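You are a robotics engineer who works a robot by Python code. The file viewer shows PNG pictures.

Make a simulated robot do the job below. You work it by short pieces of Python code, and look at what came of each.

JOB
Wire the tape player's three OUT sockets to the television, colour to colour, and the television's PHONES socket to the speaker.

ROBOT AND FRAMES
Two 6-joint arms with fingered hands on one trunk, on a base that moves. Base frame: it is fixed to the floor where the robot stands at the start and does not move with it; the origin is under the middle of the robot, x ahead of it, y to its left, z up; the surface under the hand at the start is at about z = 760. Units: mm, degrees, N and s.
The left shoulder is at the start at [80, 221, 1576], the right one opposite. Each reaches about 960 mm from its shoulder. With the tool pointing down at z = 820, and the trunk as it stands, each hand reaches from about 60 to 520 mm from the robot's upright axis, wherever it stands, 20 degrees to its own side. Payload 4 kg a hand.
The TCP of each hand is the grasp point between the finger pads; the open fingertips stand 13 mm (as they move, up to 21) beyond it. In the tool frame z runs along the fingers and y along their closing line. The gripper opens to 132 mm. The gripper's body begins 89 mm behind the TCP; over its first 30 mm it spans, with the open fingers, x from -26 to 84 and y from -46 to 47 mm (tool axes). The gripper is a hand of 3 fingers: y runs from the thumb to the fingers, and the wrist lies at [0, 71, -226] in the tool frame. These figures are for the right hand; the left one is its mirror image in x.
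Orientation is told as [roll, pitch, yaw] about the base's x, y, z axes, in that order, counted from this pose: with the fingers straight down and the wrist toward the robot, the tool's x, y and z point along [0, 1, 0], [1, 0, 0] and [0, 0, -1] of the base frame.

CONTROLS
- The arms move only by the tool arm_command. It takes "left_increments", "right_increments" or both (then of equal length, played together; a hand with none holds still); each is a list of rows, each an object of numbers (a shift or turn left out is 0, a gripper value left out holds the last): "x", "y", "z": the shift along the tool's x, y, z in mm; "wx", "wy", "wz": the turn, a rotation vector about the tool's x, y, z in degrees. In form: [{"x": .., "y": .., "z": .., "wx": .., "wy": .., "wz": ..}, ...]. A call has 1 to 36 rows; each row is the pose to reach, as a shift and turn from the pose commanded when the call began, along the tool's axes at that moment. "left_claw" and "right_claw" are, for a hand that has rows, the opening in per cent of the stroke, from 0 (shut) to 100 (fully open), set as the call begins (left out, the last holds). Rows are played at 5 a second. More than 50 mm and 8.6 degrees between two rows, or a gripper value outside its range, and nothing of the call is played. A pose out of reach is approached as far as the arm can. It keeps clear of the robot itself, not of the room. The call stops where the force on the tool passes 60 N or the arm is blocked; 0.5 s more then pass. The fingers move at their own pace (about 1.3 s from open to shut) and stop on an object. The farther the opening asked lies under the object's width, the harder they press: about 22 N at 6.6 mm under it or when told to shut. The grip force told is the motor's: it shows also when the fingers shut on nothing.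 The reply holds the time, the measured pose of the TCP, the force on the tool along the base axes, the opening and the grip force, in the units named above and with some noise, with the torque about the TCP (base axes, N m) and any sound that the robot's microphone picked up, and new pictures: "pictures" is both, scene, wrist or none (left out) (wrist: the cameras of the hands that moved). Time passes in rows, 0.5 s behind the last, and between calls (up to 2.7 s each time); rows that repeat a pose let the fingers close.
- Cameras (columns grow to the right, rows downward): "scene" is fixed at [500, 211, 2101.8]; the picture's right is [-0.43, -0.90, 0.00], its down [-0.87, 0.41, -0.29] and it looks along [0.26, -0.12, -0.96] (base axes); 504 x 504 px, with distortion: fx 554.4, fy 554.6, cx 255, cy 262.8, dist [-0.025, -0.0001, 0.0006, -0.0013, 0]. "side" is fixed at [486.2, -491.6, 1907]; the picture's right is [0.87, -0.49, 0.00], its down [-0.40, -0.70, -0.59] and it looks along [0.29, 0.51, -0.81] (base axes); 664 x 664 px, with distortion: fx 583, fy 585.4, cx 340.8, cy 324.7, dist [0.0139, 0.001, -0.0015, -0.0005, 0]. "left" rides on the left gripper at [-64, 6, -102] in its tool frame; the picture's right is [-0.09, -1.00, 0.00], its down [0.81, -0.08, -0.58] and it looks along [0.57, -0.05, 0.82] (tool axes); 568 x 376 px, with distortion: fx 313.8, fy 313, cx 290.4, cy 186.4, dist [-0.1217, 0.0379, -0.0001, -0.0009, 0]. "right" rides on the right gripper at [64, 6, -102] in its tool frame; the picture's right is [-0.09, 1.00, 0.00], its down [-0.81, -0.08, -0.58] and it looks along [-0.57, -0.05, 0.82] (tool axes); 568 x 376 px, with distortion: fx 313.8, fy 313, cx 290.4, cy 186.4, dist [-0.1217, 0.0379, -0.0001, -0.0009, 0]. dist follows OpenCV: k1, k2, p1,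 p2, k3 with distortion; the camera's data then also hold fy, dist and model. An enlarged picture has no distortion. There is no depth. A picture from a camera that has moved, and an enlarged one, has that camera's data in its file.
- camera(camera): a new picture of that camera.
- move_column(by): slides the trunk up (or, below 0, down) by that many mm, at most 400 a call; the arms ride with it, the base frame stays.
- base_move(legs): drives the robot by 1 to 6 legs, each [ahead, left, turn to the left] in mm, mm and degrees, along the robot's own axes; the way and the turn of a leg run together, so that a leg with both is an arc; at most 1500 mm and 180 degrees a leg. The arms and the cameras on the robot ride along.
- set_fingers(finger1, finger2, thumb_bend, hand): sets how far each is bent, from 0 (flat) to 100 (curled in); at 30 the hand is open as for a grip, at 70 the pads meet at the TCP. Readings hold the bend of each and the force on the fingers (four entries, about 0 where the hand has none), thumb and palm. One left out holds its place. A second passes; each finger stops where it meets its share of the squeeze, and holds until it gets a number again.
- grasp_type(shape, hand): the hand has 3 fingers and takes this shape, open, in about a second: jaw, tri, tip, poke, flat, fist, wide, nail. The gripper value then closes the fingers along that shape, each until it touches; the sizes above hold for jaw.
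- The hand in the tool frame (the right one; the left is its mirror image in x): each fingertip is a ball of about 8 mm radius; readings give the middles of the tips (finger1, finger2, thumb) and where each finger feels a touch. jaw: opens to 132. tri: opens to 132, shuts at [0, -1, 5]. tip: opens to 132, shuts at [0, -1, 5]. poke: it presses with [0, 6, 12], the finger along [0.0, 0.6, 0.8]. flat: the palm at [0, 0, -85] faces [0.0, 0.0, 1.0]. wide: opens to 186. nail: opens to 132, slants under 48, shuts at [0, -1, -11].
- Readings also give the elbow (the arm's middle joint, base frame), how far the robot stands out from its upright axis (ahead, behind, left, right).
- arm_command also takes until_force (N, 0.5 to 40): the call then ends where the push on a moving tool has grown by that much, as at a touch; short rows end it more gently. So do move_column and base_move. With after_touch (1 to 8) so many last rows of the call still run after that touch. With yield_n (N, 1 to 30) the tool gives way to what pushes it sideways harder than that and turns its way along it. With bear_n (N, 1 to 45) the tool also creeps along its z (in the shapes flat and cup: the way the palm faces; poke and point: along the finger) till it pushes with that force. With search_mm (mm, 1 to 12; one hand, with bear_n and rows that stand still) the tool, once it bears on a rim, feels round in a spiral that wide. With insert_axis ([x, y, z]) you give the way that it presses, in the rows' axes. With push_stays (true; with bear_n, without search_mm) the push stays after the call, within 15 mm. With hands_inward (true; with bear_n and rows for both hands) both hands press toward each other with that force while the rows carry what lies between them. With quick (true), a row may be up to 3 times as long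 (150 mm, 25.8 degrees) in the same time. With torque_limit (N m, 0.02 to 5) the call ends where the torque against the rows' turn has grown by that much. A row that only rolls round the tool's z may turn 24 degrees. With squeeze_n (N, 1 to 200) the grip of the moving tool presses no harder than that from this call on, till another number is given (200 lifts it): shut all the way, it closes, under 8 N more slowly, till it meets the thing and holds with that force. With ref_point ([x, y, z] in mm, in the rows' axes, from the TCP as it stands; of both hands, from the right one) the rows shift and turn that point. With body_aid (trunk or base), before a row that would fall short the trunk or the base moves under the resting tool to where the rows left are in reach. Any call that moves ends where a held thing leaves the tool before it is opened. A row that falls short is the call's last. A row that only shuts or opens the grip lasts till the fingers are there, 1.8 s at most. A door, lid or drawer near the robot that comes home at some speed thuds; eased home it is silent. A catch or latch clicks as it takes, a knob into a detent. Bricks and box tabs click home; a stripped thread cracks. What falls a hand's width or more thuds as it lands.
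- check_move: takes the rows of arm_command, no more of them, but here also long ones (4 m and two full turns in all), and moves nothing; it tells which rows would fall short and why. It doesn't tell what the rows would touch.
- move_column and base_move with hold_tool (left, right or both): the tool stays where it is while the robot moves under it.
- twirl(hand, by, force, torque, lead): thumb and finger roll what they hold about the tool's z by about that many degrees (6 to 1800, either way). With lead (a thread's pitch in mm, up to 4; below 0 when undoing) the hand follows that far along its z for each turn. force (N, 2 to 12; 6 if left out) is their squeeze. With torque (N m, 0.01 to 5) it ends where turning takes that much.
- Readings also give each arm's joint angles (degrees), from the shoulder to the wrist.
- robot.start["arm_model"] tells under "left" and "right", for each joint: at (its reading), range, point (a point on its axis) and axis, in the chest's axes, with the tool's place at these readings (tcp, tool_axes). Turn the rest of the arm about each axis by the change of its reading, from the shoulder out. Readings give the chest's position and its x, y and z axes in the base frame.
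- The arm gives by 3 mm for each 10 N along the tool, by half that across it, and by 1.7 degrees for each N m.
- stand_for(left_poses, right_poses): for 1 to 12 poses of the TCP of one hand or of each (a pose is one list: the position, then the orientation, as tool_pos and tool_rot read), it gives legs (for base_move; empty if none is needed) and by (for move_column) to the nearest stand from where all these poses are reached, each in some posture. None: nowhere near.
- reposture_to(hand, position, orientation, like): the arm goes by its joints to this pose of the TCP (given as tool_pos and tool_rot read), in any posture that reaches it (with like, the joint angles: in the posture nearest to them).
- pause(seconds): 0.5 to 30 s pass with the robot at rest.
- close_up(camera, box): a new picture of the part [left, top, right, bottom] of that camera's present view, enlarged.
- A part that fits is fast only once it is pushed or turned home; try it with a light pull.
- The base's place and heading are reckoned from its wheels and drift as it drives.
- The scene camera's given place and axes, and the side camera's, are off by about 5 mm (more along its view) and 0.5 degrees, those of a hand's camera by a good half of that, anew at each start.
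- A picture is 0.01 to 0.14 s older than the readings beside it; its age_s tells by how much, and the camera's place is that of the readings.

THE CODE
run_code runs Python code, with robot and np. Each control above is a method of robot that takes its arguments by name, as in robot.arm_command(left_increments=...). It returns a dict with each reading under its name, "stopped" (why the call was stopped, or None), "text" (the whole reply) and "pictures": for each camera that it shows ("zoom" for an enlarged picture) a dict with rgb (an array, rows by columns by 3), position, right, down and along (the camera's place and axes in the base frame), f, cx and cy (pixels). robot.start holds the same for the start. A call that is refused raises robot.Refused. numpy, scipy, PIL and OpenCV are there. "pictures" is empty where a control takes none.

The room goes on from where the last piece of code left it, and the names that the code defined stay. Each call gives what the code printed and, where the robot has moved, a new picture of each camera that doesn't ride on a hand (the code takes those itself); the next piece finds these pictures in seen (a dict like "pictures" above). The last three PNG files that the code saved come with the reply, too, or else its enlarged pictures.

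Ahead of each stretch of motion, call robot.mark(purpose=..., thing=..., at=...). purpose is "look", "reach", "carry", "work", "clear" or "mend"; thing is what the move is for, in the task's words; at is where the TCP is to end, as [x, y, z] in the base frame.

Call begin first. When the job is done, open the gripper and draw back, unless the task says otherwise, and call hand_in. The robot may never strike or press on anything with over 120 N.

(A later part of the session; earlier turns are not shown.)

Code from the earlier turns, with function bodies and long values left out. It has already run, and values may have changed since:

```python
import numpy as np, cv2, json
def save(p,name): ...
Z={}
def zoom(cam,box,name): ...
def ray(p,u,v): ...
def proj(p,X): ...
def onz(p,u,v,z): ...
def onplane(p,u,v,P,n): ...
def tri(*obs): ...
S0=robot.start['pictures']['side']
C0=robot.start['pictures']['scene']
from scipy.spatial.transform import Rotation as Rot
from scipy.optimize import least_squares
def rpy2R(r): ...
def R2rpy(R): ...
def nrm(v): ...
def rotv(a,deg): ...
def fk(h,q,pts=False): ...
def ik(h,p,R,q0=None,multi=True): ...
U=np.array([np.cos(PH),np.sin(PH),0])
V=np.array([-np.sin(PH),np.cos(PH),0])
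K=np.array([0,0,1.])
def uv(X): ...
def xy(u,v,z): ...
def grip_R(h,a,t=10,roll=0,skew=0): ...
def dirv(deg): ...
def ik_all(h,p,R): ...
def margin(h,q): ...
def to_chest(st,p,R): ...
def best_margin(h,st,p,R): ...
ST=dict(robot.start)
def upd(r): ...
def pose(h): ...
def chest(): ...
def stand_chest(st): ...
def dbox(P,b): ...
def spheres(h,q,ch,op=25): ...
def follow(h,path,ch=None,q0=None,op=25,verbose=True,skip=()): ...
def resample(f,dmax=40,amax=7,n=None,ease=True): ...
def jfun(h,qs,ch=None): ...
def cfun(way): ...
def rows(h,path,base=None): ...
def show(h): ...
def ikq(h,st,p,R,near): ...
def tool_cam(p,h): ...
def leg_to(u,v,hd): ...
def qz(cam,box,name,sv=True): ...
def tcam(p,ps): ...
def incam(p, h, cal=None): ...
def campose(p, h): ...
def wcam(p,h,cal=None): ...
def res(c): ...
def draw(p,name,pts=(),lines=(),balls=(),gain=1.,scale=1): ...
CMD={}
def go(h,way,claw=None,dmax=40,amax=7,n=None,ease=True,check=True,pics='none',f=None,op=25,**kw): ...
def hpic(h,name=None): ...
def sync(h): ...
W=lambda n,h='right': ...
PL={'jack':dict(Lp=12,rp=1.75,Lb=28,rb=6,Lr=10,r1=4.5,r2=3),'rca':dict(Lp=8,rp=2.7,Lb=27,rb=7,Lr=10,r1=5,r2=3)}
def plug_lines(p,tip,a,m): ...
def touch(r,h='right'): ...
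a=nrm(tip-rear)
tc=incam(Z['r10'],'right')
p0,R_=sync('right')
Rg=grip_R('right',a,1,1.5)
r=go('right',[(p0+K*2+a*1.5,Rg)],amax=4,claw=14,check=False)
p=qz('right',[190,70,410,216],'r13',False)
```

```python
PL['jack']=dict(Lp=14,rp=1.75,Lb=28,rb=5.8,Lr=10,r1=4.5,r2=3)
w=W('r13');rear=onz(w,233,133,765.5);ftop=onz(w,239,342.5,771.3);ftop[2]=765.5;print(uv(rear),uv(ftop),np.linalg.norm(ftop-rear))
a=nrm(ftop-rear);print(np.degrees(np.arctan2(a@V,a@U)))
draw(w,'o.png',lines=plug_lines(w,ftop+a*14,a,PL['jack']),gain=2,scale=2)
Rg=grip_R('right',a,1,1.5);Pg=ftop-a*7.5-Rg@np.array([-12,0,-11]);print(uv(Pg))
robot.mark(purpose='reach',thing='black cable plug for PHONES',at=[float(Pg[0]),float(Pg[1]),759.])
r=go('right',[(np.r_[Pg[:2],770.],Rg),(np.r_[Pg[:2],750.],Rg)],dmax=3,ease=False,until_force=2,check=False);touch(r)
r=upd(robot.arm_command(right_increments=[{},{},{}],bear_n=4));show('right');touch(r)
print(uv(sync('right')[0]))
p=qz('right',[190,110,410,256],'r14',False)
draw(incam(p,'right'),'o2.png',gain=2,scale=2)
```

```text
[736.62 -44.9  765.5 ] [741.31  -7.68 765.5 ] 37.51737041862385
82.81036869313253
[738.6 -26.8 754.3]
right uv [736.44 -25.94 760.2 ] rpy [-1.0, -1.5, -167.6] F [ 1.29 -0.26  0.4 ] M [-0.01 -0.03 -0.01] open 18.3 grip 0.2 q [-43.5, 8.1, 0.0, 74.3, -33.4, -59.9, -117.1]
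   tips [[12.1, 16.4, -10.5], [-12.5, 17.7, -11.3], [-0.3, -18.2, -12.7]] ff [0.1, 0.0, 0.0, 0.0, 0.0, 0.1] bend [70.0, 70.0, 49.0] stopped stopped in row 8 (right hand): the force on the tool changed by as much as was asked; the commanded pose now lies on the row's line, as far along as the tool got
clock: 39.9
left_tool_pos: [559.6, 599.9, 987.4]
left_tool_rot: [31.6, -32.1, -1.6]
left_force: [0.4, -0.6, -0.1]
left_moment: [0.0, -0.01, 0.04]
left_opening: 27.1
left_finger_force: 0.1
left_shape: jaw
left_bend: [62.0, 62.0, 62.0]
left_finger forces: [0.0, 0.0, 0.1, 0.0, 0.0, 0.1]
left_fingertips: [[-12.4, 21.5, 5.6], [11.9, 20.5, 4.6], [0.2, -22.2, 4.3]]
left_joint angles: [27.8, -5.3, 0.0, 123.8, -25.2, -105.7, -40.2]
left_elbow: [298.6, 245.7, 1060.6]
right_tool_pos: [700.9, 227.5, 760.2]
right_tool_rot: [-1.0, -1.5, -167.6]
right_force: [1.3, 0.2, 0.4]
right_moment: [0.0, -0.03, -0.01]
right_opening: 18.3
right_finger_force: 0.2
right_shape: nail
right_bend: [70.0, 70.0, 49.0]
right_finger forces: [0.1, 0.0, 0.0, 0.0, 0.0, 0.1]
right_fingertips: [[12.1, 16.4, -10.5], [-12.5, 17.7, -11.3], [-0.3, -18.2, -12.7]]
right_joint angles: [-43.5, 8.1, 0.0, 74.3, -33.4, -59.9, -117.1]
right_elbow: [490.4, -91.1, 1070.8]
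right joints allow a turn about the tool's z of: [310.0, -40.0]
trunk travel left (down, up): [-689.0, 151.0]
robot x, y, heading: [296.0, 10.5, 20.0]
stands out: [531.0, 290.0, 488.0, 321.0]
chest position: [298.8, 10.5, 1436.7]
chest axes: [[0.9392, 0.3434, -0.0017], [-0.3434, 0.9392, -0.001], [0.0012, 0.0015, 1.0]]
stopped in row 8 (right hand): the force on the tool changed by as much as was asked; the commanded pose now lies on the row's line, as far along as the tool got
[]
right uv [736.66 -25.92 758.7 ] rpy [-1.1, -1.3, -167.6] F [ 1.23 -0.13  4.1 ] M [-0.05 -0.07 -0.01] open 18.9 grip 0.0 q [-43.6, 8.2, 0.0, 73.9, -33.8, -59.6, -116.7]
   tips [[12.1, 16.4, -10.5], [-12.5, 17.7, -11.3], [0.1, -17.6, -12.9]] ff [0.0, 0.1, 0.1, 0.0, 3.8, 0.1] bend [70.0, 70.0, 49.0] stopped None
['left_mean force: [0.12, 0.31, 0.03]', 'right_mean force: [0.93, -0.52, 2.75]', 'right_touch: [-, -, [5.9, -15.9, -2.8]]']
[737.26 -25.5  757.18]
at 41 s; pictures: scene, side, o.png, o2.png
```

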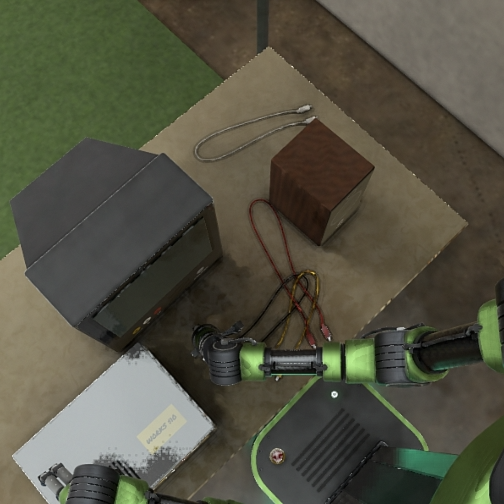

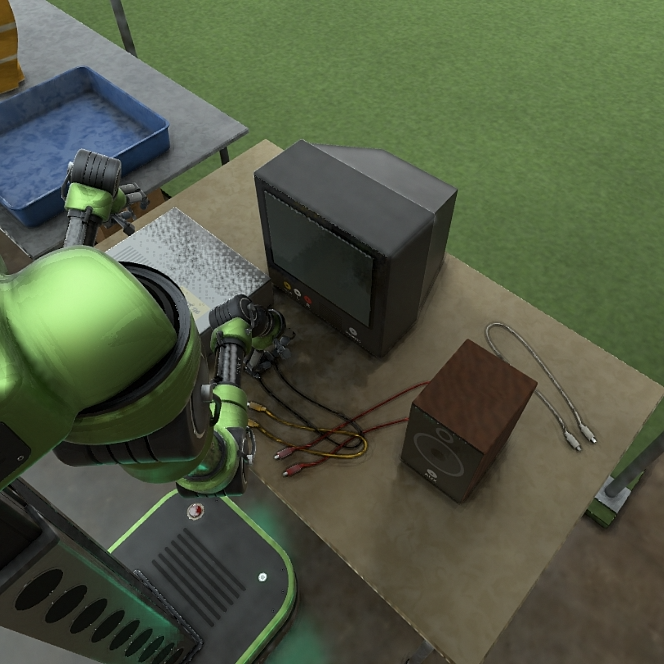

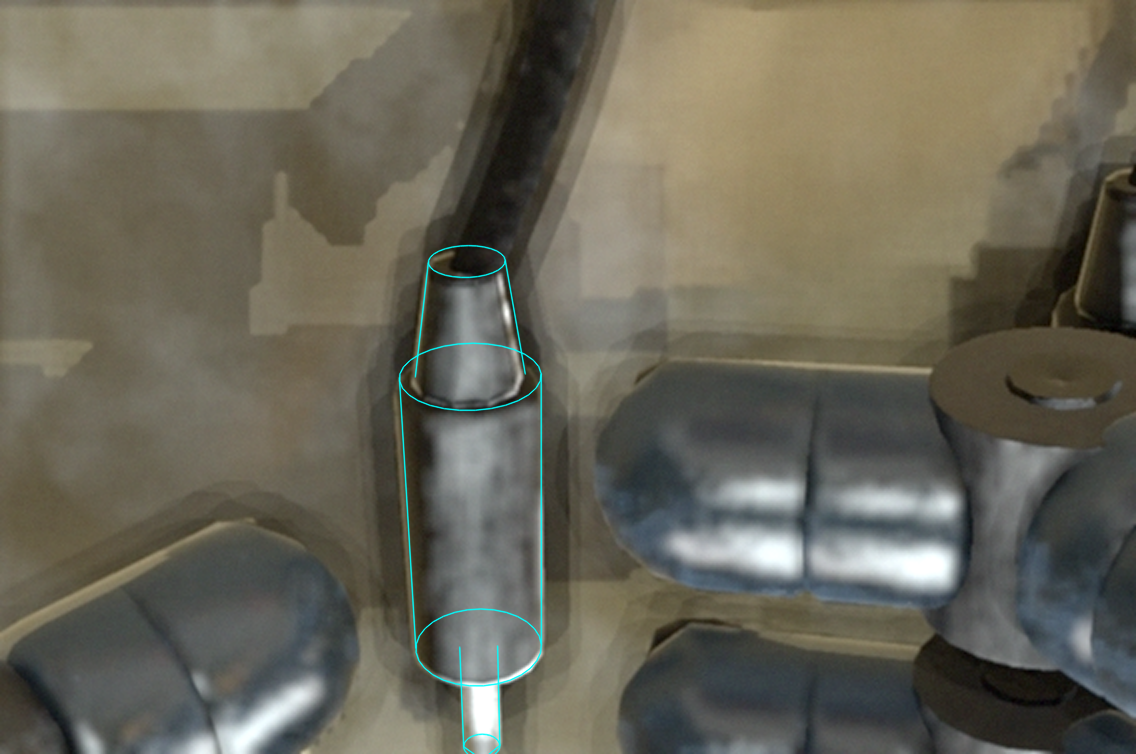

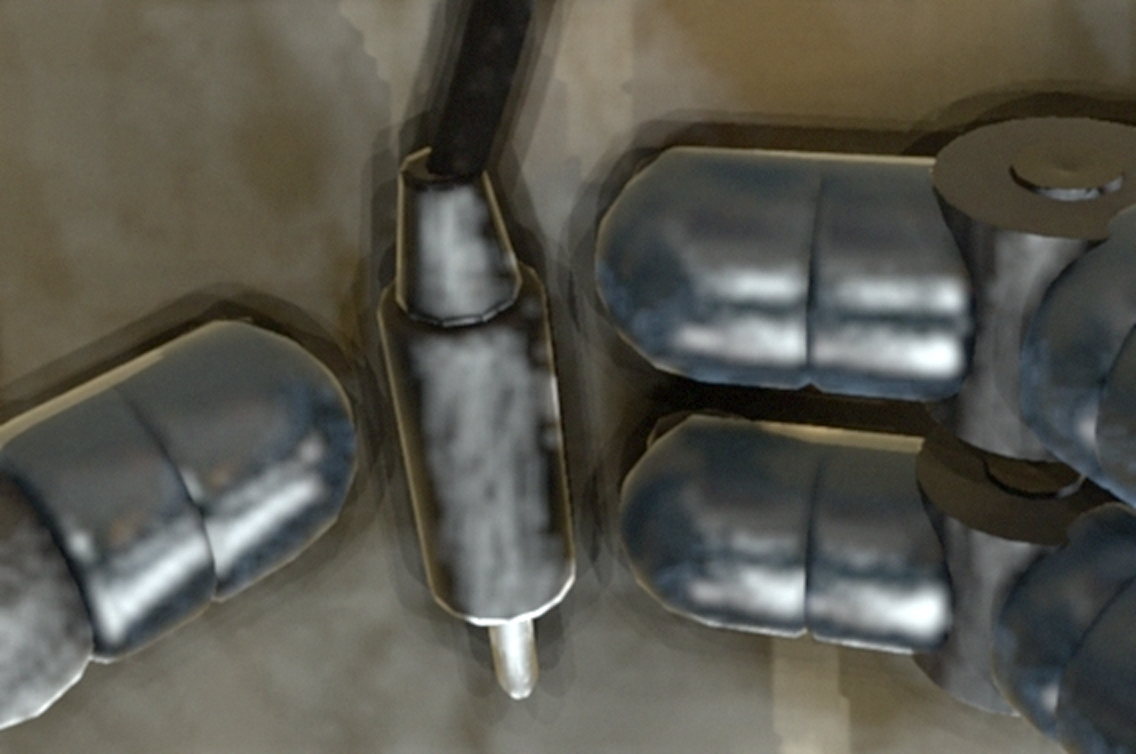

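```python
p0,R_=sync('right');Rg=grip_R('right',a,1,-1)
rw=rows('right',[(p0,Rg)]*4,(p0,R_))
r=upd(robot.arm_command(right_increments=rw,bear_n=5));show('right');touch(r)
r=upd(robot.arm_command(right_increments=[{},{},{},{},{}],right_claw=0,squeeze_n=5,bear_n=4));show('right');touch(r)
print(uv(sync('right')[0]))
p=qz('right',[190,110,410,256],'r15',False)
draw(incam(p,'right'),'o.png',gain=2,scale=2)
```

```text
right uv [736.82 -25.76 758.9 ] rpy [-1.1, 0.7, -167.0] F [ 0.13 -1.11  5.6 ] M [-0.02 -0.1  -0.01] open 17.3 grip 0.1 q [-44.3, 7.3, 0.0, 74.6, -35.9, -58.5, -115.4]
   tips [[12.1, 16.4, -10.5], [-12.5, 17.7, -11.3], [-0.4, -18.0, -11.7]] ff [0.0, 0.1, 0.1, 0.1, 5.8, 0.0] bend [70.0, 70.0, 50.0] stopped None
['left_mean force: [-0.07, 0.27, 0.14]', 'right_mean force: [1.0, -1.31, 5.18]', 'right_touch: [-, -, [5.3, -16.0, -0.7]]']
right uv [735.45 -25.16 758.1 ] rpy [-1.3, 0.5, -166.9] F [0.84 0.55 2.6 ] M [-0.   -0.01  0.01] open 7.8 grip 4.9 q [-44.2, 7.3, 0.0, 74.5, -35.7, -58.4, -115.6]
   tips [[11.9, 10.6, -10.6], [-11.9, 11.6, -11.0], [-1.0, -12.3, -13.3]] ff [2.2, 2.6, 0.1, 0.0, 7.1, 0.0] bend [73.0, 73.0, 55.0] stopped None
['left_mean force: [-0.03, 0.16, 0.2]', 'right_mean force: [0.52, 0.66, 2.84]', 'right_touch: [[8.1, 6.6, -10.2], [-11.2, 5.4, -8.8], [2.3, -6.4, -8.4]]']
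[736.85 -25.52 755.05]
at 44 s; pictures: scene, side, o.png
```

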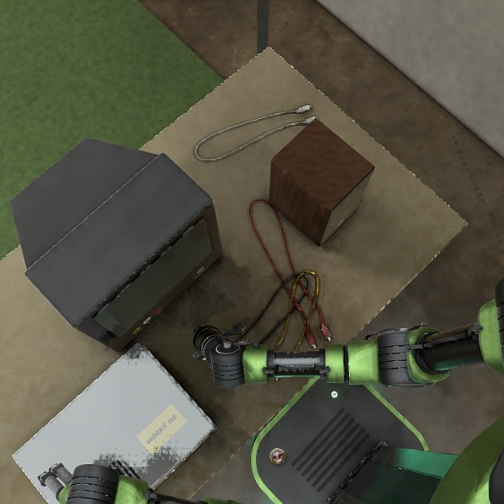

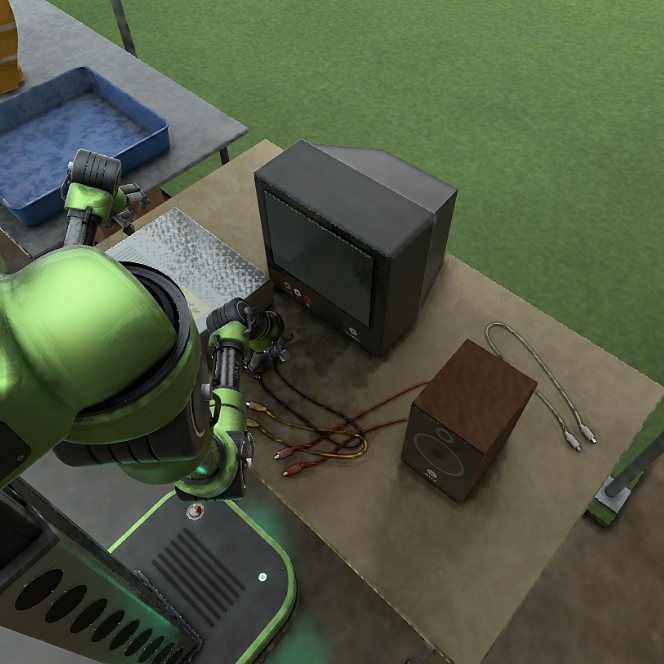

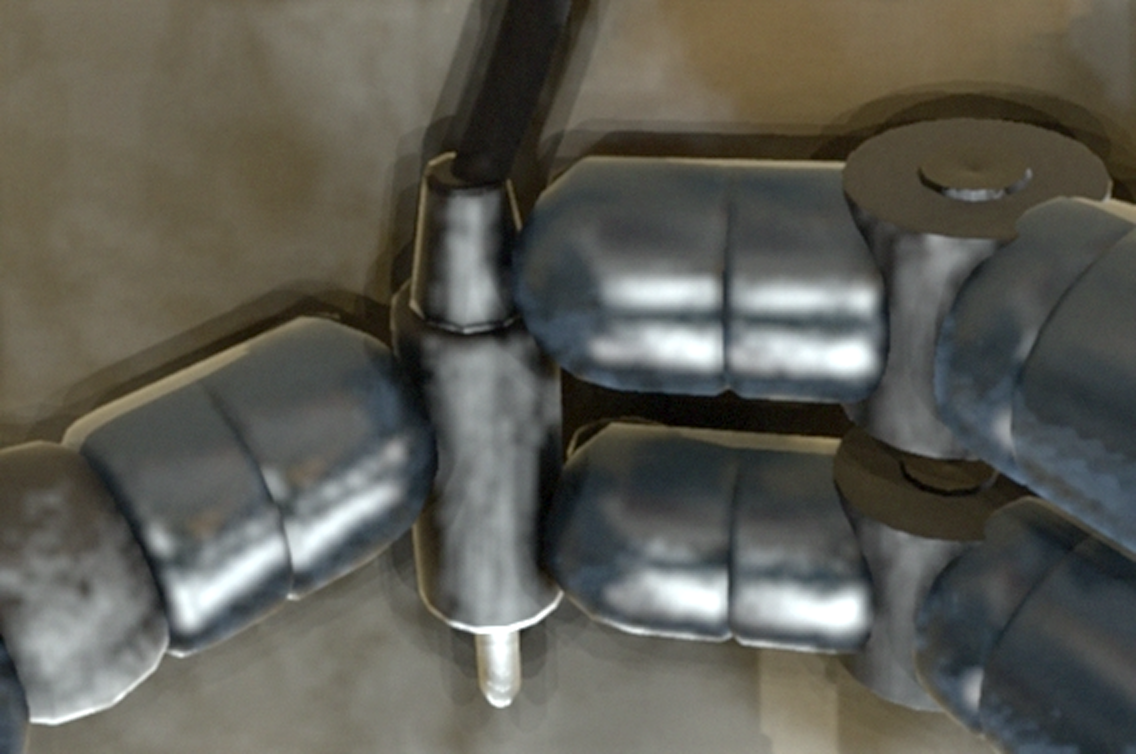

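```python
_go=go
def go(h,way,claw=None,dmax=40,amax=7,n=None,ease=True,check=True,pics='none',f=None,op=25,**kw):
    base=CMD.get(h) or pose(h)
    path=resample(f or cfun([base]+list(way)),dmax,amax,n,ease)
    if check: follow(h,path,op=op)
    a={h+'_increments':rows(h,path,base)}
    if claw is not None: a[h+'_claw']=claw
    r=upd(robot.arm_command(pictures=pics,**a,**kw));CMD[h]=None;show(h);touch(r,h)
    return r
def show(h):
    p,R=pose(h);print(h,'uv',uv(p),'rpy',ST[h+'_tool_rot'],'F',uv(ST[h+'_force']),'M',uv(ST[h+'_moment']),'open',ST[h+'_opening'],'grip',ST[h+'_finger_force'],'q',ST[h+'_joint angles']);print('   tips',ST[h+'_fingertips'],'ff',ST[h+'_finger forces'],'stopped',(ST['stopped'] or '').split('\n')[0][:150])
def touch(r,h='right'):
    L=[l for l in r['text'].split('\n') if l.startswith(h+'_touch') or l.startswith(h+'_mean') or not(l.startswith('left') or l.startswith('right') or l.split(':')[0] in('clock','trunk travel left (down, up)','robot x, y, heading','stands out','chest position','chest axes') or l.startswith('stopped'))]
    print('  ',L)
p0,R_=sync('right')
robot.mark(purpose='carry',thing='black cable plug to PHONES',at=xy(875,-140,808).tolist())
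r=go('right',[(p0+K*30,R_)],dmax=8,check=False)
print(uv(sync('right')[0]))
p=qz('right',[190,110,410,256],'r16',False)
draw(incam(p,'right'),'o.png',gain=2,scale=2)
```

```text
right uv [736.38 -24.64 785.8 ] rpy [-1.2, 0.4, -167.0] F [-0.58  0.74 -0.2 ] M [-0.06  0.05  0.01] open 6.2 grip 4.5 q [-44.2, 6.3, 0.0, 80.6, -34.0, -62.7, -118.9]
   tips [[11.9, 10.6, -10.6], [-11.9, 11.6, -11.0], [-0.5, -11.9, -11.7]] ff [1.6, 1.1, 0.0, 0.0, 2.5, 0.0] stopped 
   ['right_touch: [[8.1, 6.0, -5.9], [-8.4, 5.0, -4.8], [-0.1, -5.3, -8.4]]']
[736.97 -26.39 783.27]
at 46 s; pictures: scene, side, o.png
```

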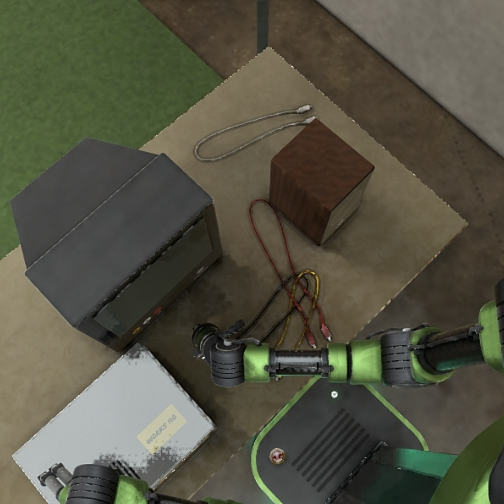

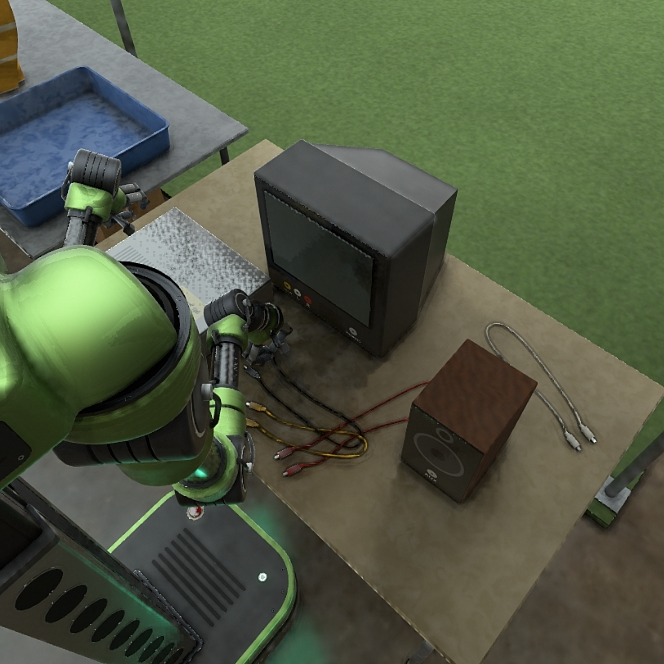

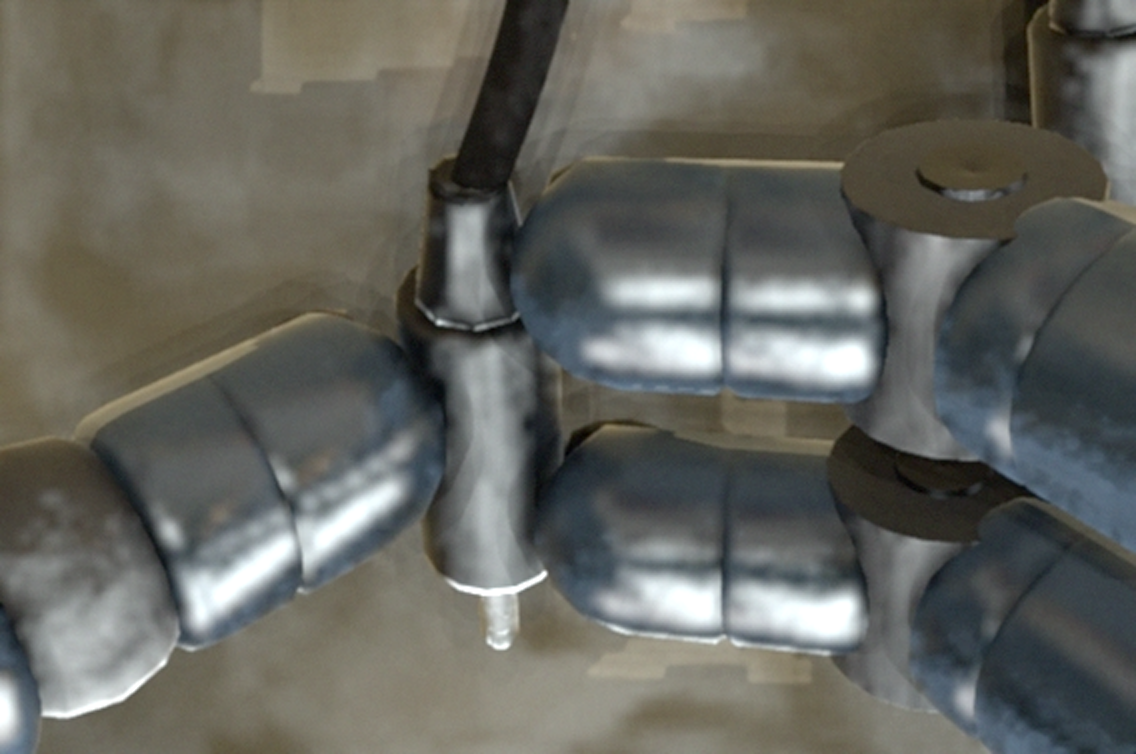

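```python
def around(cam,X,half,name,sv=True):
    P0={'side':S0,'scene':C0}[cam];c=proj(P0,X)[0];n=P0['rgb'].shape[0];c=np.clip(c,half,n-half)
    return qz(cam,[c[0]-half,c[1]-half,c[0]+half,c[1]+half],name,sv)
around('side',pose('right')[0],30,'s_g');around('scene',pose('right')[0],25,'c_g')
def ring_pts(tc,tip,a,m):
    a=nrm(a);e1=nrm(np.cross(a,tip-tc['position']));e2=np.cross(a,e1)
    if e2@(tc['position']-tip)<0: e2=-e2
    s1=m['Lp'];s2=s1+m['Lb'];s3=s2+m['Lr']
    # pin end, top of front rim, top of relief base, top of relief end
    d=nrm(tip-tc['position']);pe=tip-a*m['rp']+m['rp']*nrm(a-d*(a@d))
    return np.array([pe,tip-a*s1+e2*m['rb'],tip-a*s2+e2*m['r1'],tip-a*s3+e2*m['r2']]),e1
def fit_plug(tc,obs,m,x0,prior=None):
    obs=np.array(obs,float)
    def unpack(x): return x[:3],nrm([x0[3],x[3],x[4]])
    def res(x):
        t,a_=unpack(x);r=(proj(tc,ring_pts(tc,t,a_,m)[0])-obs).ravel()/1.
        return np.r_[r[np.isfinite(r)],prior(t,a_) if prior else []]
    s=least_squares(res,np.r_[x0[:3],0,0]);t,a_=unpack(s.x)
    sd=np.sqrt(np.diag(np.linalg.inv(s.jac.T@s.jac)))
    print('tip',t,'axis',a_,'nose-down %.1f yaw %.1f'%(np.degrees(np.arcsin(a_[2])),np.degrees(np.arcsin(a_[1]))),'mid',t-a_*abs(t[0]/a_[0]),'res',s.fun.round(1),'sd',sd)
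    return t,a_
for n,o in {'r14':[(258,349),(251,312),(230,162),(223,94)],'r15':[(249,353),(245,316),(233,166),(233,97)],'r16':[(250,324),(246,298),(235,165),(237,99)]}.items():
    t,a_=fit_plug(incam(Z[n],'right'),o,PL['jack'],[-33,0,-7,-1])
draw(incam(Z['r16'],'right'),'o.png',gain=2,scale=2,lines=plug_lines(incam(Z['r16'],'right'),t,a_,PL['jack']))
```

```text
tip [-33.93  -0.96  -6.67] axis [-1.    0.    0.02] nose-down 0.9 yaw 0.1 mid [ 0.   -1.05 -7.2 ] res [-1.   0.2  0.8 -0.2  1.3 -0.1 -1.   0.1] sd [1.23 0.17 1.06 0.   0.02]
tip [-33.88  -2.52  -7.46] axis [-1.   -0.05  0.02] nose-down 1.1 yaw -3.1 mid [ 0.   -0.69 -8.13] res [-1.1 -0.   0.5  0.1  2.6 -0.4 -1.9  0.2] sd [1.25 0.18 1.07 0.   0.02]
tip [-30.47  -2.15  -3.53] axis [-0.98 -0.06  0.18] nose-down 10.5 yaw -3.6 mid [ 0.  -0.2 -9.2] res [-1.7  0.   0.7  0.1  3.5 -0.4 -2.6  0.3] sd [1.57 0.21 1.46 0.   0.02]
at 46 s; pictures: s_g.png, c_g.png, o.png
```

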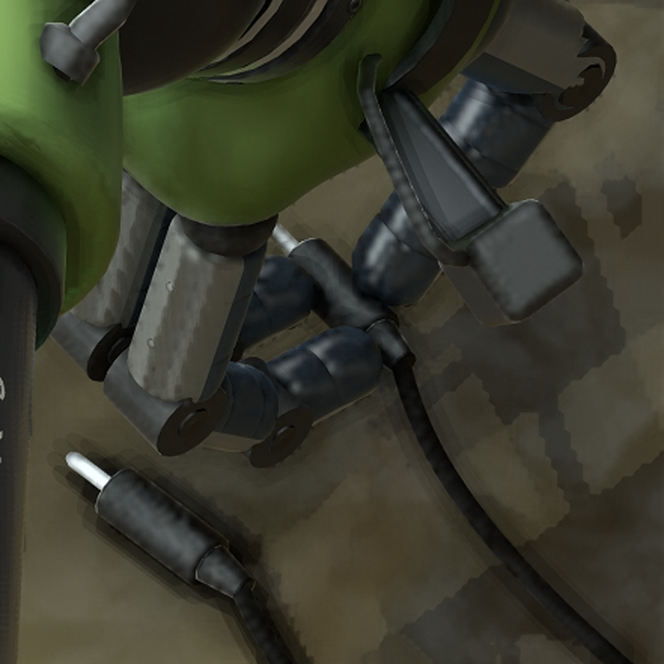

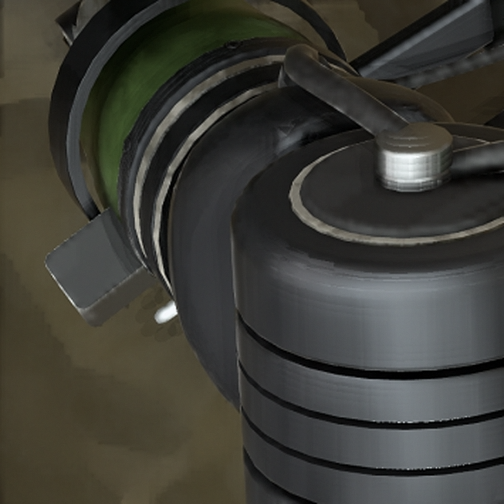

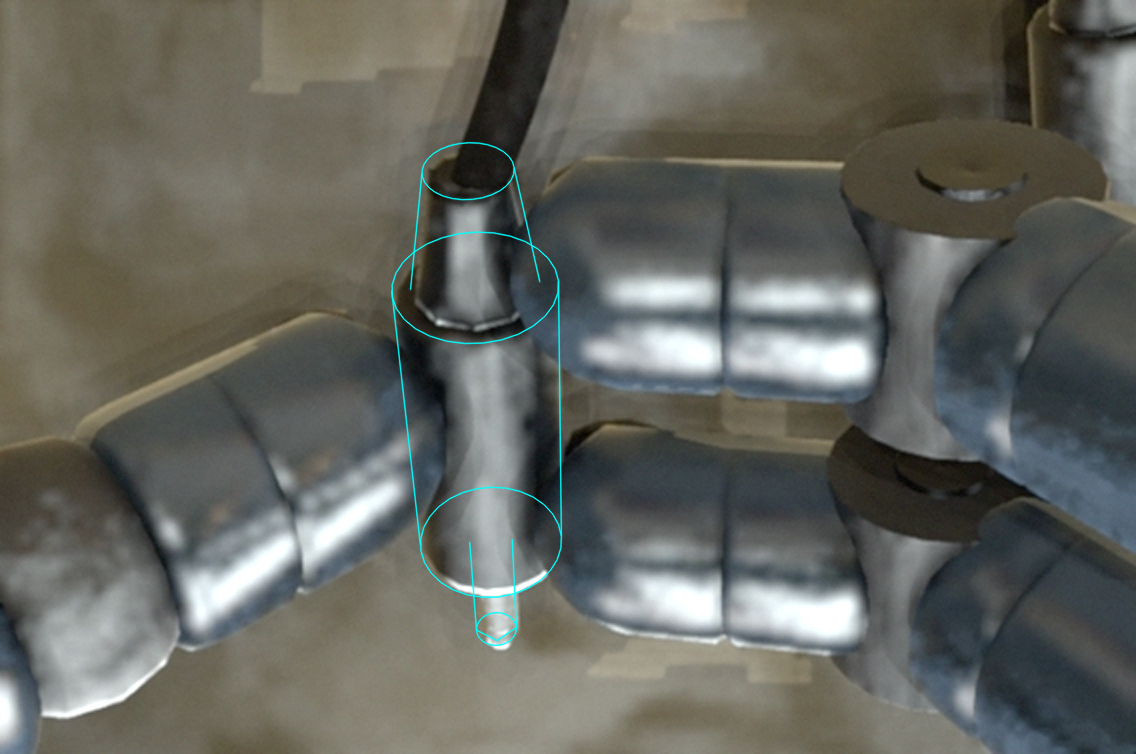

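```python
def spheres(h,q,ch,op=15):
    T_,R_,P=fk(h,q,True);c,Rc=ch;s=1 if h=='right' else -1;S=[];y0=op/2+8
    def seg(a,b,r,n,nm):
        for t in np.linspace(0,1,n): S.append((*(a+(b-a)*t),r,nm))
    W_=lambda *x:T_+R_@np.array(x,float)
    for x,sg,d,pp in((12,1,(20,-21),(33,-50)),(-12,1,(20,-21),(33,-50)),(0,-1,(18,-27),(40,-45))):
        seg(W_(x,sg*y0,-11),W_(x,sg*(y0+d[0]),d[1]),8.5,4,0);seg(W_(x,sg*(y0+d[0]),d[1]),W_(x,sg*(y0+pp[0]),pp[1]),10,4,1);seg(W_(x,sg*(y0+pp[0]),pp[1]),W_(x,sg*32,-90),10.5,5,1)
    seg(W_(0,-20,-112),W_(0,20,-112),28,3,2);seg(W_(s*40,6,-115),W_(s*68,6,-112),19,2,3)
    seg(W_(0,8,-150),W_(0,71,-226),34,5,4)
    fa=nrm(P[5]-P[4]);fl=nrm(W_(0,-.64,.77)-T_);ax=nrm(np.cross(fa,fl))
    seg(P[5]-ax*25,P[5]+ax*25,39,3,5);seg(P[5]-fa*70,P[4],50,5,6);seg(P[4],P[3],58,3,6);seg(P[3],P[1],65,6,7)
    S=np.array(S);S[:,:3]=S[:,:3]@Rc.T+c;return S
def fit_plug(tc,obs,m,x0,widths=(),zmid=(-5.5,1.)):
    obs=np.array(obs,float)
    def unpack(x): return x[:3],nrm([x0[3],x[3],x[4]])
    def res(x):
        t,a_=unpack(x);P,e1=ring_pts(tc,t,a_,m);r=(proj(tc,P)-obs).ravel()/1.2;r=list(r[np.isfinite(r)])
        for s_,rad,wpx in widths:
            c=t-a_*s_;q=proj(tc,[c+e1*rad,c-e1*rad]);r.append((np.linalg.norm(q[0]-q[1])-wpx)/1.2)
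        if zmid: r.append(((t-a_*abs(t[0]/a_[0]))[2]-zmid[0])/zmid[1])
        return np.array(r)
    s=least_squares(res,np.r_[x0[:3],0,0]);t,a_=unpack(s.x)
    print('tip',t,'nose-down %.1f yaw %.1f'%(np.degrees(np.arcsin(a_[2])),np.degrees(np.arcsin(a_[1]))),'mid',t-a_*abs(t[0]/a_[0]),'res',s.fun.round(1))
    return t,a_
PL['jack'].update(Lr=9.7,r1=4.3,r2=3)
tI,aI=fit_plug(incam(Z['r16'],'right'),[(250,324),(246,298),(235,165),(237,99)],PL['jack'],[-33,0,-7,-1],zmid=(-5.8,.6))
def hand_for(tI,aI,tipW,aW,roll):
    # tool pose that puts the held plug's tip at tipW along aW, hand leaning right by roll
    up=nrm(-np.array([0,0,1.])+aI*aI[2]);A=np.stack([aI,up,np.cross(aI,up)],1)
    aW=nrm(aW);k=rotv(aW,roll)@nrm(K-aW*(aW@K));B=np.stack([aW,k,np.cross(aW,k)],1)
    R=B@A.T;return tipW-R@tI,R
SP=xy(894.5,-139.5,807)
for ro in(35,45,55):
    P_,R_=hand_for(tI,aI,SP+U*14,U,ro);print(ro,uv(P_));follow('right',[(P_,R_)],q0=[-20,25,0,55,-10,-70,-60],op=8)
Pp,Rp=hand_for(tI,aI,SP-U*30,U,48)
p0,R0_=sync('right');mid=(xy(775,-95,812),Rot.from_rotvec(.5*Rot.from_matrix(Rp@R0_.T).as_rotvec()).as_matrix()@R0_)
Q=follow('right',resample(cfun([(p0,R0_),mid,(Pp,Rp)]),25,5),op=8)
```

```text
tip [-33.06  -2.41  -1.18] nose-down 8.5 yaw -3.5 mid [ 0.   -0.37 -6.16] res [-1.3  0.8  0.6 -0.7  2.8 -2.1 -2.1  1.9 -0.6]
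35 [ 875.9  -135.7   802.21]
  right 1 rows; joint margin 37 at row 0 min|q6| 78 end [-13.  18.  67.  -7. -78. -74.] {'tv:tip': (-1, 0), 'tv:finger': (0, 0), 'table:tip': (35, 0), 'table:finger': (36, 0)}
45 [ 875.9  -134.93  802.94]
  right 1 rows; joint margin 41 at row 0 min|q6| 74 end [ -9.  17.  65.   3. -74. -79.] {'tv:tip': (-1, 0), 'tv:finger': (0, 0), 'table:tip': (31, 0), 'table:finger': (27, 0)}
55 [ 875.9  -134.29  803.8 ]
  right 1 rows; joint margin 45 at row 0 min|q6| 70 end [ -5.  18.  61.  15. -70. -85.] {'tv:tip': (-1, 0), 'tv:finger': (0, 0), 'table:tip': (25, 0), 'table:finger': (16, 0)}
  right 21 rows; joint margin 39 at row 16 min|q6| 63 end [ -8.  10.  75.   6. -75. -80.] {'tv:tip': (43, 20), 'tv:finger': (44, 20), 'table:tip': (27, 0), 'table:finger': (23, 20)}
at 46 s; pictures: none, as the robot has not moved
```

```python
robot.mark(purpose='carry',thing='black cable plug to PHONES',at=Pp.tolist())
r=go('right',[mid,(Pp,Rp)],dmax=25,amax=5,check=False)
print(uv(sync('right')[0]))
p=qz('right',[190,125,410,271],'r17',False)
draw(incam(p,'right'),'o.png',gain=2,scale=2)
around('scene',SP-U*25,25,'c_g');around('side',SP-U*25,30,'s_g');
```

```text
right uv [ 831.27 -134.1   805.1 ] rpy [-12.0, -47.6, 114.8] F [-0.77  0.81  0.3 ] M [0.03 0.01 0.02] open 6.1 grip 4.9 q [-8.0, 8.9, 0.0, 76.5, 6.5, -75.7, -79.4]
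   tips [[11.9, 10.6, -10.6], [-11.9, 11.6, -11.0], [0.3, -11.0, -13.0]] ff [3.3, 0.7, 0.0, 0.0, 3.4, 0.1] stopped 
   ['right_touch: [[7.7, 5.1, -6.5], [-10.5, 4.9, -5.8], [0.6, -4.5, -9.2]]']
[ 832.21 -132.54  803.75]
at 50 s; pictures: scene, side, o.png, c_g.png, s_g.png
```

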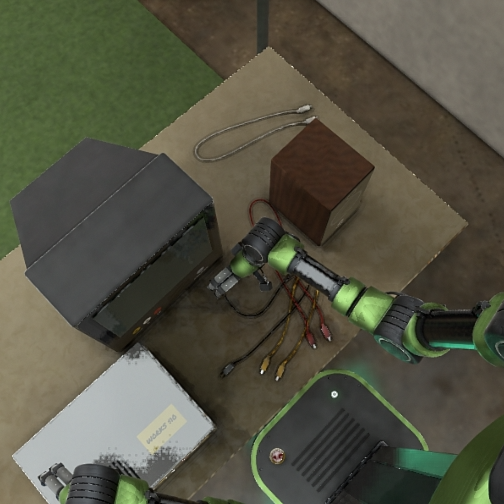

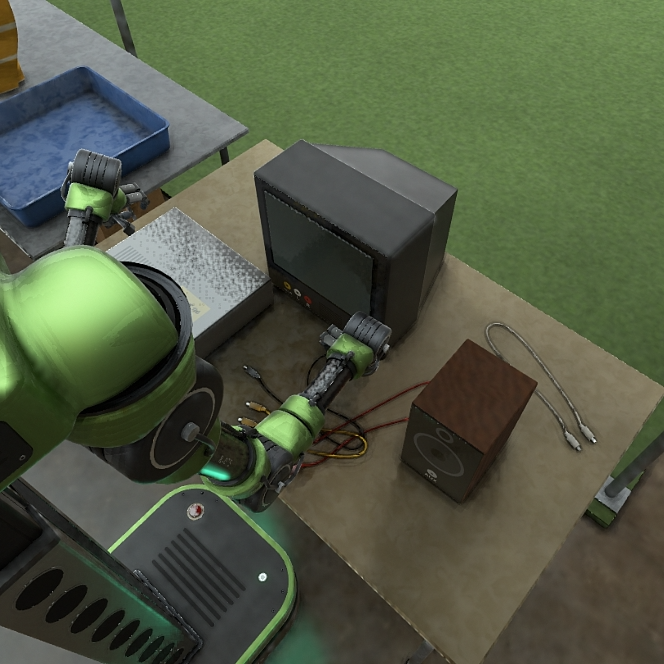

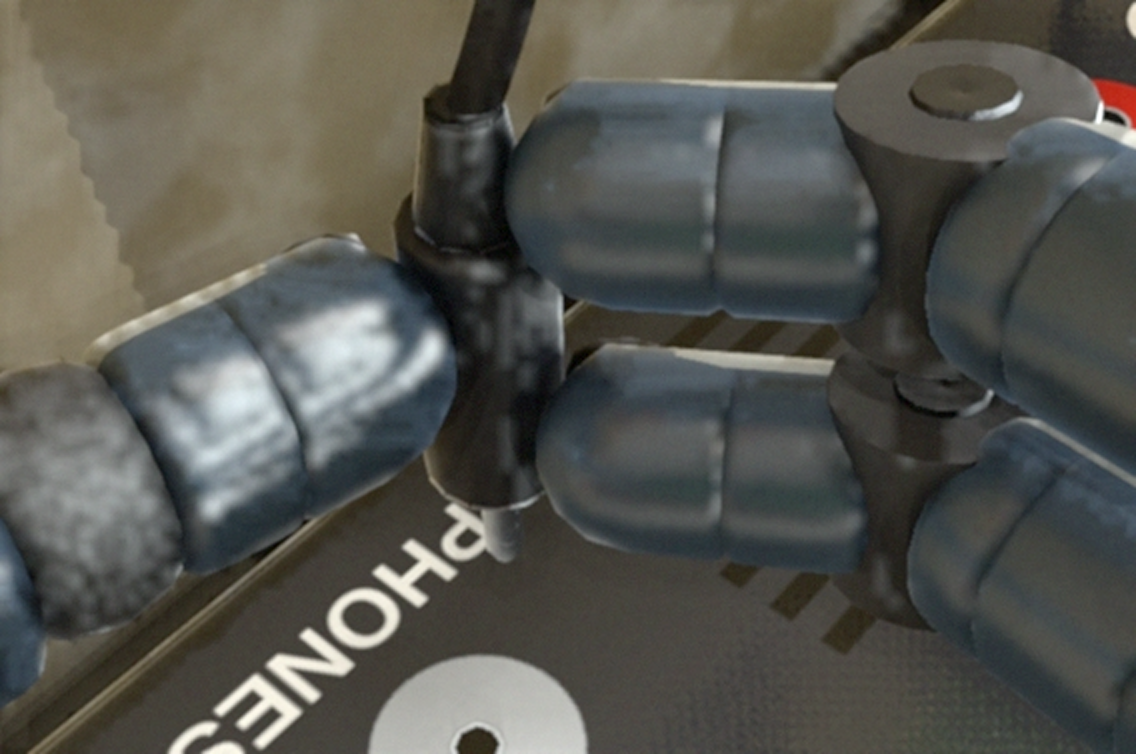

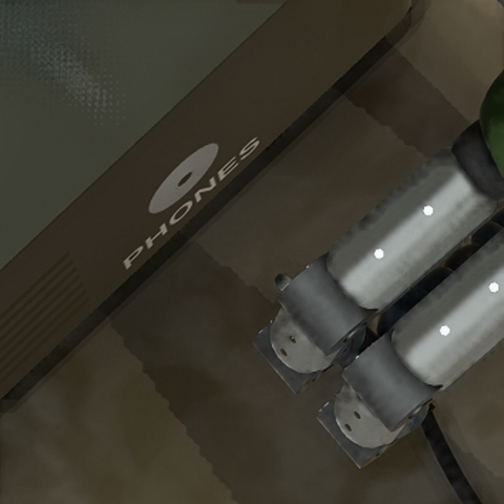

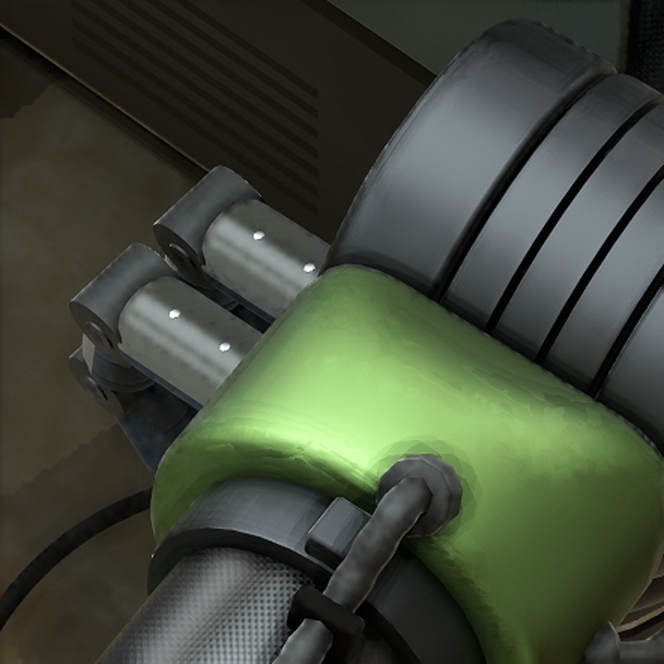

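```python
p=qz('right',[200,205,380,325],'r18',False)
draw(incam(p,'right'),'o.png',gain=2,scale=2)
def blob(p,seed,tol=40,dark=False):
    # centre and axes of the coloured ring around seed
    im=cv2.GaussianBlur(p['rgb'],(3,3),0).astype(float);c=im[int(seed[1]),int(seed[0])]
    m=(np.linalg.norm(im-c,axis=2)<tol).astype(np.uint8);n,lab=cv2.connectedComponents(m);m=(lab==lab[int(seed[1]),int(seed[0])]).astype(np.uint8)
    cs,hi=cv2.findContours(m,cv2.RETR_CCOMP,cv2.CHAIN_APPROX_NONE);cs=sorted(cs,key=lambda c:-len(c))
    return [c[:,0,:].astype(float) for c in cs[:2]]
def ring_on_plane(p,c,P,n):
    X=np.array([onplane(p,x,y,P,n) for x,y in c]);Y=uv(X)[:,1:];A=np.c_[2*Y,np.ones(len(Y))];s=np.linalg.lstsq(A,(Y**2).sum(1),rcond=None)[0]
    return s[:2],np.sqrt(s[2]+s[0]**2+s[1]**2)
for seed in[(110,100),(205,190)]:
    cs=blob(Z['r2_tv'],seed,45);print([ring_on_plane(W('r2_tv'),c,xy(894,0,800),U) for c in cs])
tI,aI=fit_plug(incam(Z['r17'],'right'),[(251,281),(248,254),(233,127),(234,60)],PL['jack'],[-33,0,-7,-1],zmid=(-5.6,.6))
```

```text
[(array([  0.31, 809.21]), np.float64(11.26028888457187)), (array([  0.61, 808.86]), np.float64(4.069272368871544))]
[(array([ 33.62, 809.3 ]), np.float64(10.991251588777587)), (array([ 33.95, 808.83]), np.float64(3.9089720804389327))]
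tip [-32.88  -2.11  -0.18] nose-down 9.8 yaw -2.7 mid [ 0.   -0.56 -5.88] res [-0.7  0.1 -0.1  0.6  3.  -3.2 -2.1  2.4 -0.5]
at 50 s; pictures: o.png
```

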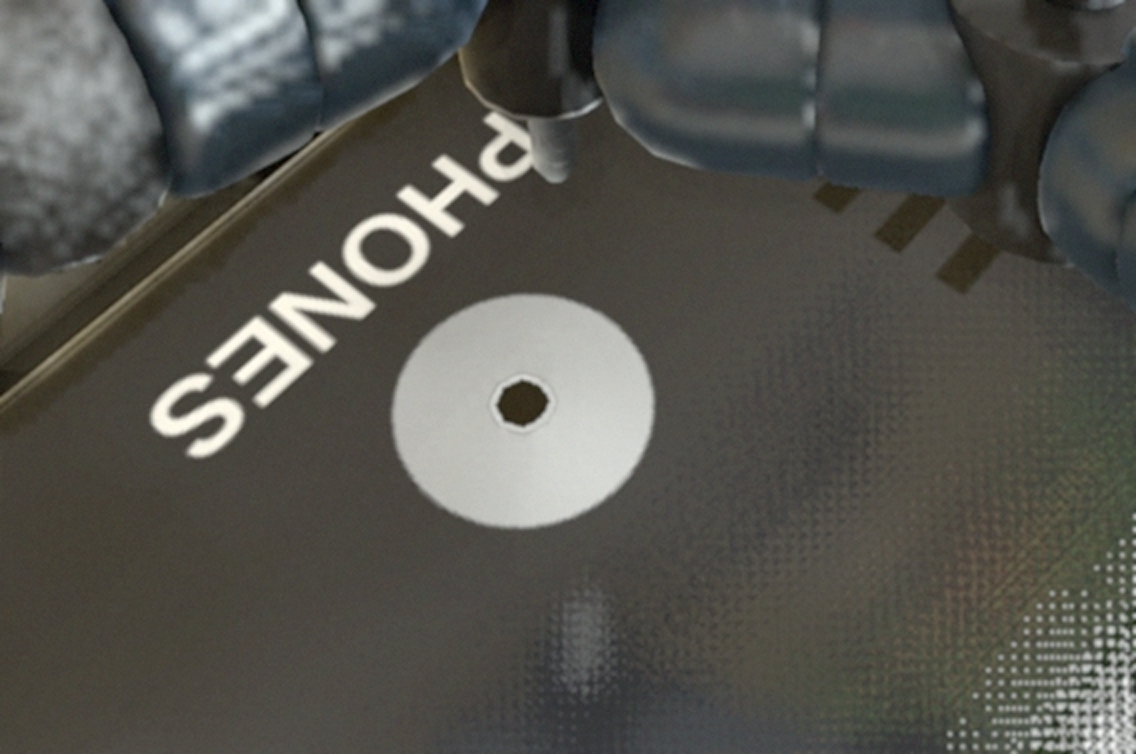

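```python
def socket_from_ring(w,c,n,rad=11.15):
    u0,v0=c.mean(0);o,d=ray(w,u0,v0);P=o+d*150
    X=np.array([onplane(w,x,y,P,n) for x,y in c]);e1=nrm(np.cross(K,n));Y=np.c_[X@e1,X@K];A=np.c_[2*Y,np.ones(len(Y))];s=np.linalg.lstsq(A,(Y**2).sum(1),rcond=None)[0];r_=np.sqrt(s[2]+s[0]**2+s[1]**2)
    C=n*(P@n)+e1*s[0]+K*s[1];rs=np.linalg.norm(Y-s[:2],axis=1)-r_
    return o+(C-o)*rad/r_,rs.std()
c=blob(Z['r18'],(230,220),70)[0];w=W('r18');Sw,e=socket_from_ring(w,c,U);print(uv(Sw),e,len(c))
hole=onplane(w,261.2,201.2,Sw,U);print('hole',uv(hole))
P,R=campose(Z['r18'],'right');tipW=P+R@tI;print('tip',uv(tipW),'axis',uv(R@aI),'d',uv(hole-tipW))
cg=Z['c_g'];print('scene: predicted diff',proj(cg,[hole])[0]-proj(cg,[tipW])[0],'seen',np.array([186,179])-np.array([279,275]))
print('px per mm (u,v,z)',[proj(cg,[hole+e])[0]-proj(cg,[hole])[0] for e in(U,V,K)])
print('view dirs',uv(nrm(hole-w['position'])),uv(nrm(tipW-w['position'])))
```

```text
[ 892.82 -140.84  806.19] 0.05509748407747967 352
hole [ 892.82 -140.68  806.03]
tip [ 864.77 -136.45  806.91] axis [ 1.    0.02 -0.01] d [28.05 -4.24 -0.88]
scene: predicted diff [-67.85 -90.23] seen [-93 -96]
px per mm (u,v,z) [array([-2.87, -2.8 ]), array([-3.  ,  2.84]), array([-0.39, -1.13])]
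view dirs [ 0.85  0.35 -0.38] [ 0.79  0.43 -0.43]
at 50 s; pictures: none, as the robot has not moved
```

```python
from scipy.ndimage import map_coordinates
def edge_ring(p,cen,r0,r1,n=90):
    # sub-pixel outer edge of a ring: strongest colour step along rays from cen, robust ellipse afterwards
    im=cv2.GaussianBlur(p['rgb'].astype(np.float32),(0,0),.7);out=[]
    rs=np.arange(r0,r1,.1)
    for t in np.linspace(0,2*np.pi,n,endpoint=False):
        x=cen[0]+rs*np.cos(t);y=cen[1]+rs*np.sin(t)
        if x.min()<1 or y.min()<1 or x.max()>im.shape[1]-2 or y.max()>im.shape[0]-2: continue
        v=np.stack([map_coordinates(im[...,c],[y,x],order=1) for c in range(3)],1);g=np.linalg.norm(v[10:]-v[:-10],axis=1)*((v[10:].max(1)-v[:-10].max(1))<0)
        i=g.argmax();lo,hi=max(i-15,0),min(i+16,len(g));wg=g[lo:hi]**2
        if wg.sum()==0: continue
        rr=(rs[5:-5][lo:hi]*wg).sum()/wg.sum();out.append((cen[0]+rr*np.cos(t),cen[1]+rr*np.sin(t)))
    out=np.array(out,np.float32);keep=np.ones(len(out),bool)
    for it in range(5):
        (cx,cy),(A,B),an=cv2.fitEllipse(out[keep]);c_,s_=np.cos(np.radians(an)),np.sin(np.radians(an));d=out-[cx,cy]
        e=(np.hypot((d@[c_,s_])/(A/2),(d@[-s_,c_])/(B/2))-1)*(A+B)/4;keep=np.abs(e)<max(.4,2*np.median(np.abs(e[keep]))*1.5)
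    return out[keep].astype(float)
for nm,cs,(r0,r1) in [('s_tv',[(128.5,215.5),(176.5,249.5),(226,283.5),(441,433)],(9,24))]:
    for cen in cs: print(nm,ring_on_plane(Z[nm],edge_ring(Z[nm],cen,r0,r1),xy(897,0,800),U))
for cen,rr in[((133,109),(30,58)),((223,207),(24,50))]: print(ring_on_plane(W('r2_tv'),edge_ring(Z['r2_tv'],cen,*rr),xy(894,0,800),U))
c=edge_ring(Z['r18'],(261,205),40,80);print(socket_from_ring(w,c,U,11.),uv(socket_from_ring(w,c,U,11.)[0]))
p=qz('right',[370,110,440,180],'r19');around('scene',xy(868,-140,807),10,'c_g2');
```

```text
s_tv (array([ 61.35, 817.89]), np.float64(11.431767090422428))
s_tv (array([ 27.79, 817.5 ]), np.float64(11.409711983191741))
s_tv (array([ -5.98, 817.08]), np.float64(11.479242565766503))
s_tv (array([-145.95,  812.33]), np.float64(14.20071882843162))
(array([  0.3 , 809.15]), np.float64(11.357018047054467))
(array([ 33.69, 809.18]), np.float64(11.38228840964679))
(array([885.6 , 171.61, 807.  ]), np.float64(0.0356466366468867)) [ 890.89 -141.63  807.  ]
at 50 s; pictures: r19.png, c_g2.png
```

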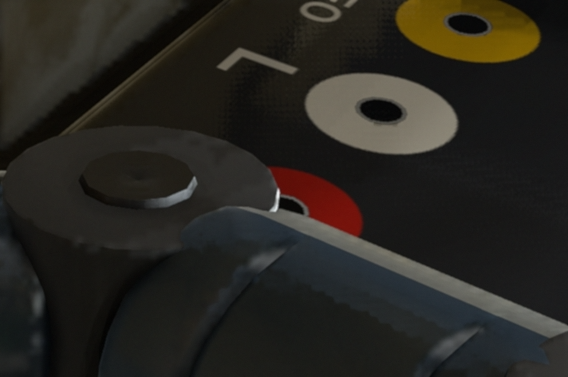

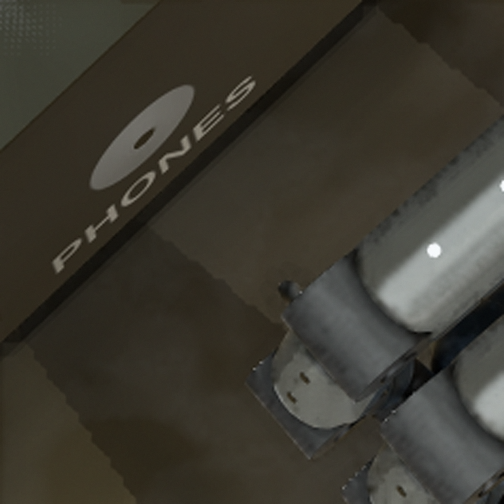

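```python
p0,R_=sync('right');d=xy(33.3-4.5,-2.2,-3.2)
r=go('right',[(p0+d,R_)],dmax=10,check=False)
print(uv(sync('right')[0]))
p=qz('right',[230,185,350,265],'r20',False)
draw(incam(p,'right'),'o.png',gain=2,scale=2)
around('scene',xy(885,-140,807),12,'c_g');
```

```text
right uv [ 858.62 -136.71  802.3 ] rpy [-12.0, -47.6, 114.8] F [ 1.   0.7 -0.6] M [-0.   -0.01  0.01] open 6.3 grip 5.0 q [-7.2, 13.6, 0.0, 69.9, 6.7, -73.9, -80.5]
   tips [[11.9, 10.6, -10.6], [-11.9, 11.6, -11.0], [0.3, -11.0, -13.0]] ff [3.3, 0.7, 0.0, 0.1, 3.2, 0.0] stopped 
   ['right_touch: [[6.8, 5.1, -5.2], [-10.4, 5.1, -5.8], [1.3, -4.6, -9.4]]']
[ 859.33 -136.    801.48]
at 51 s; pictures: scene, side, o.png, c_g.png
```

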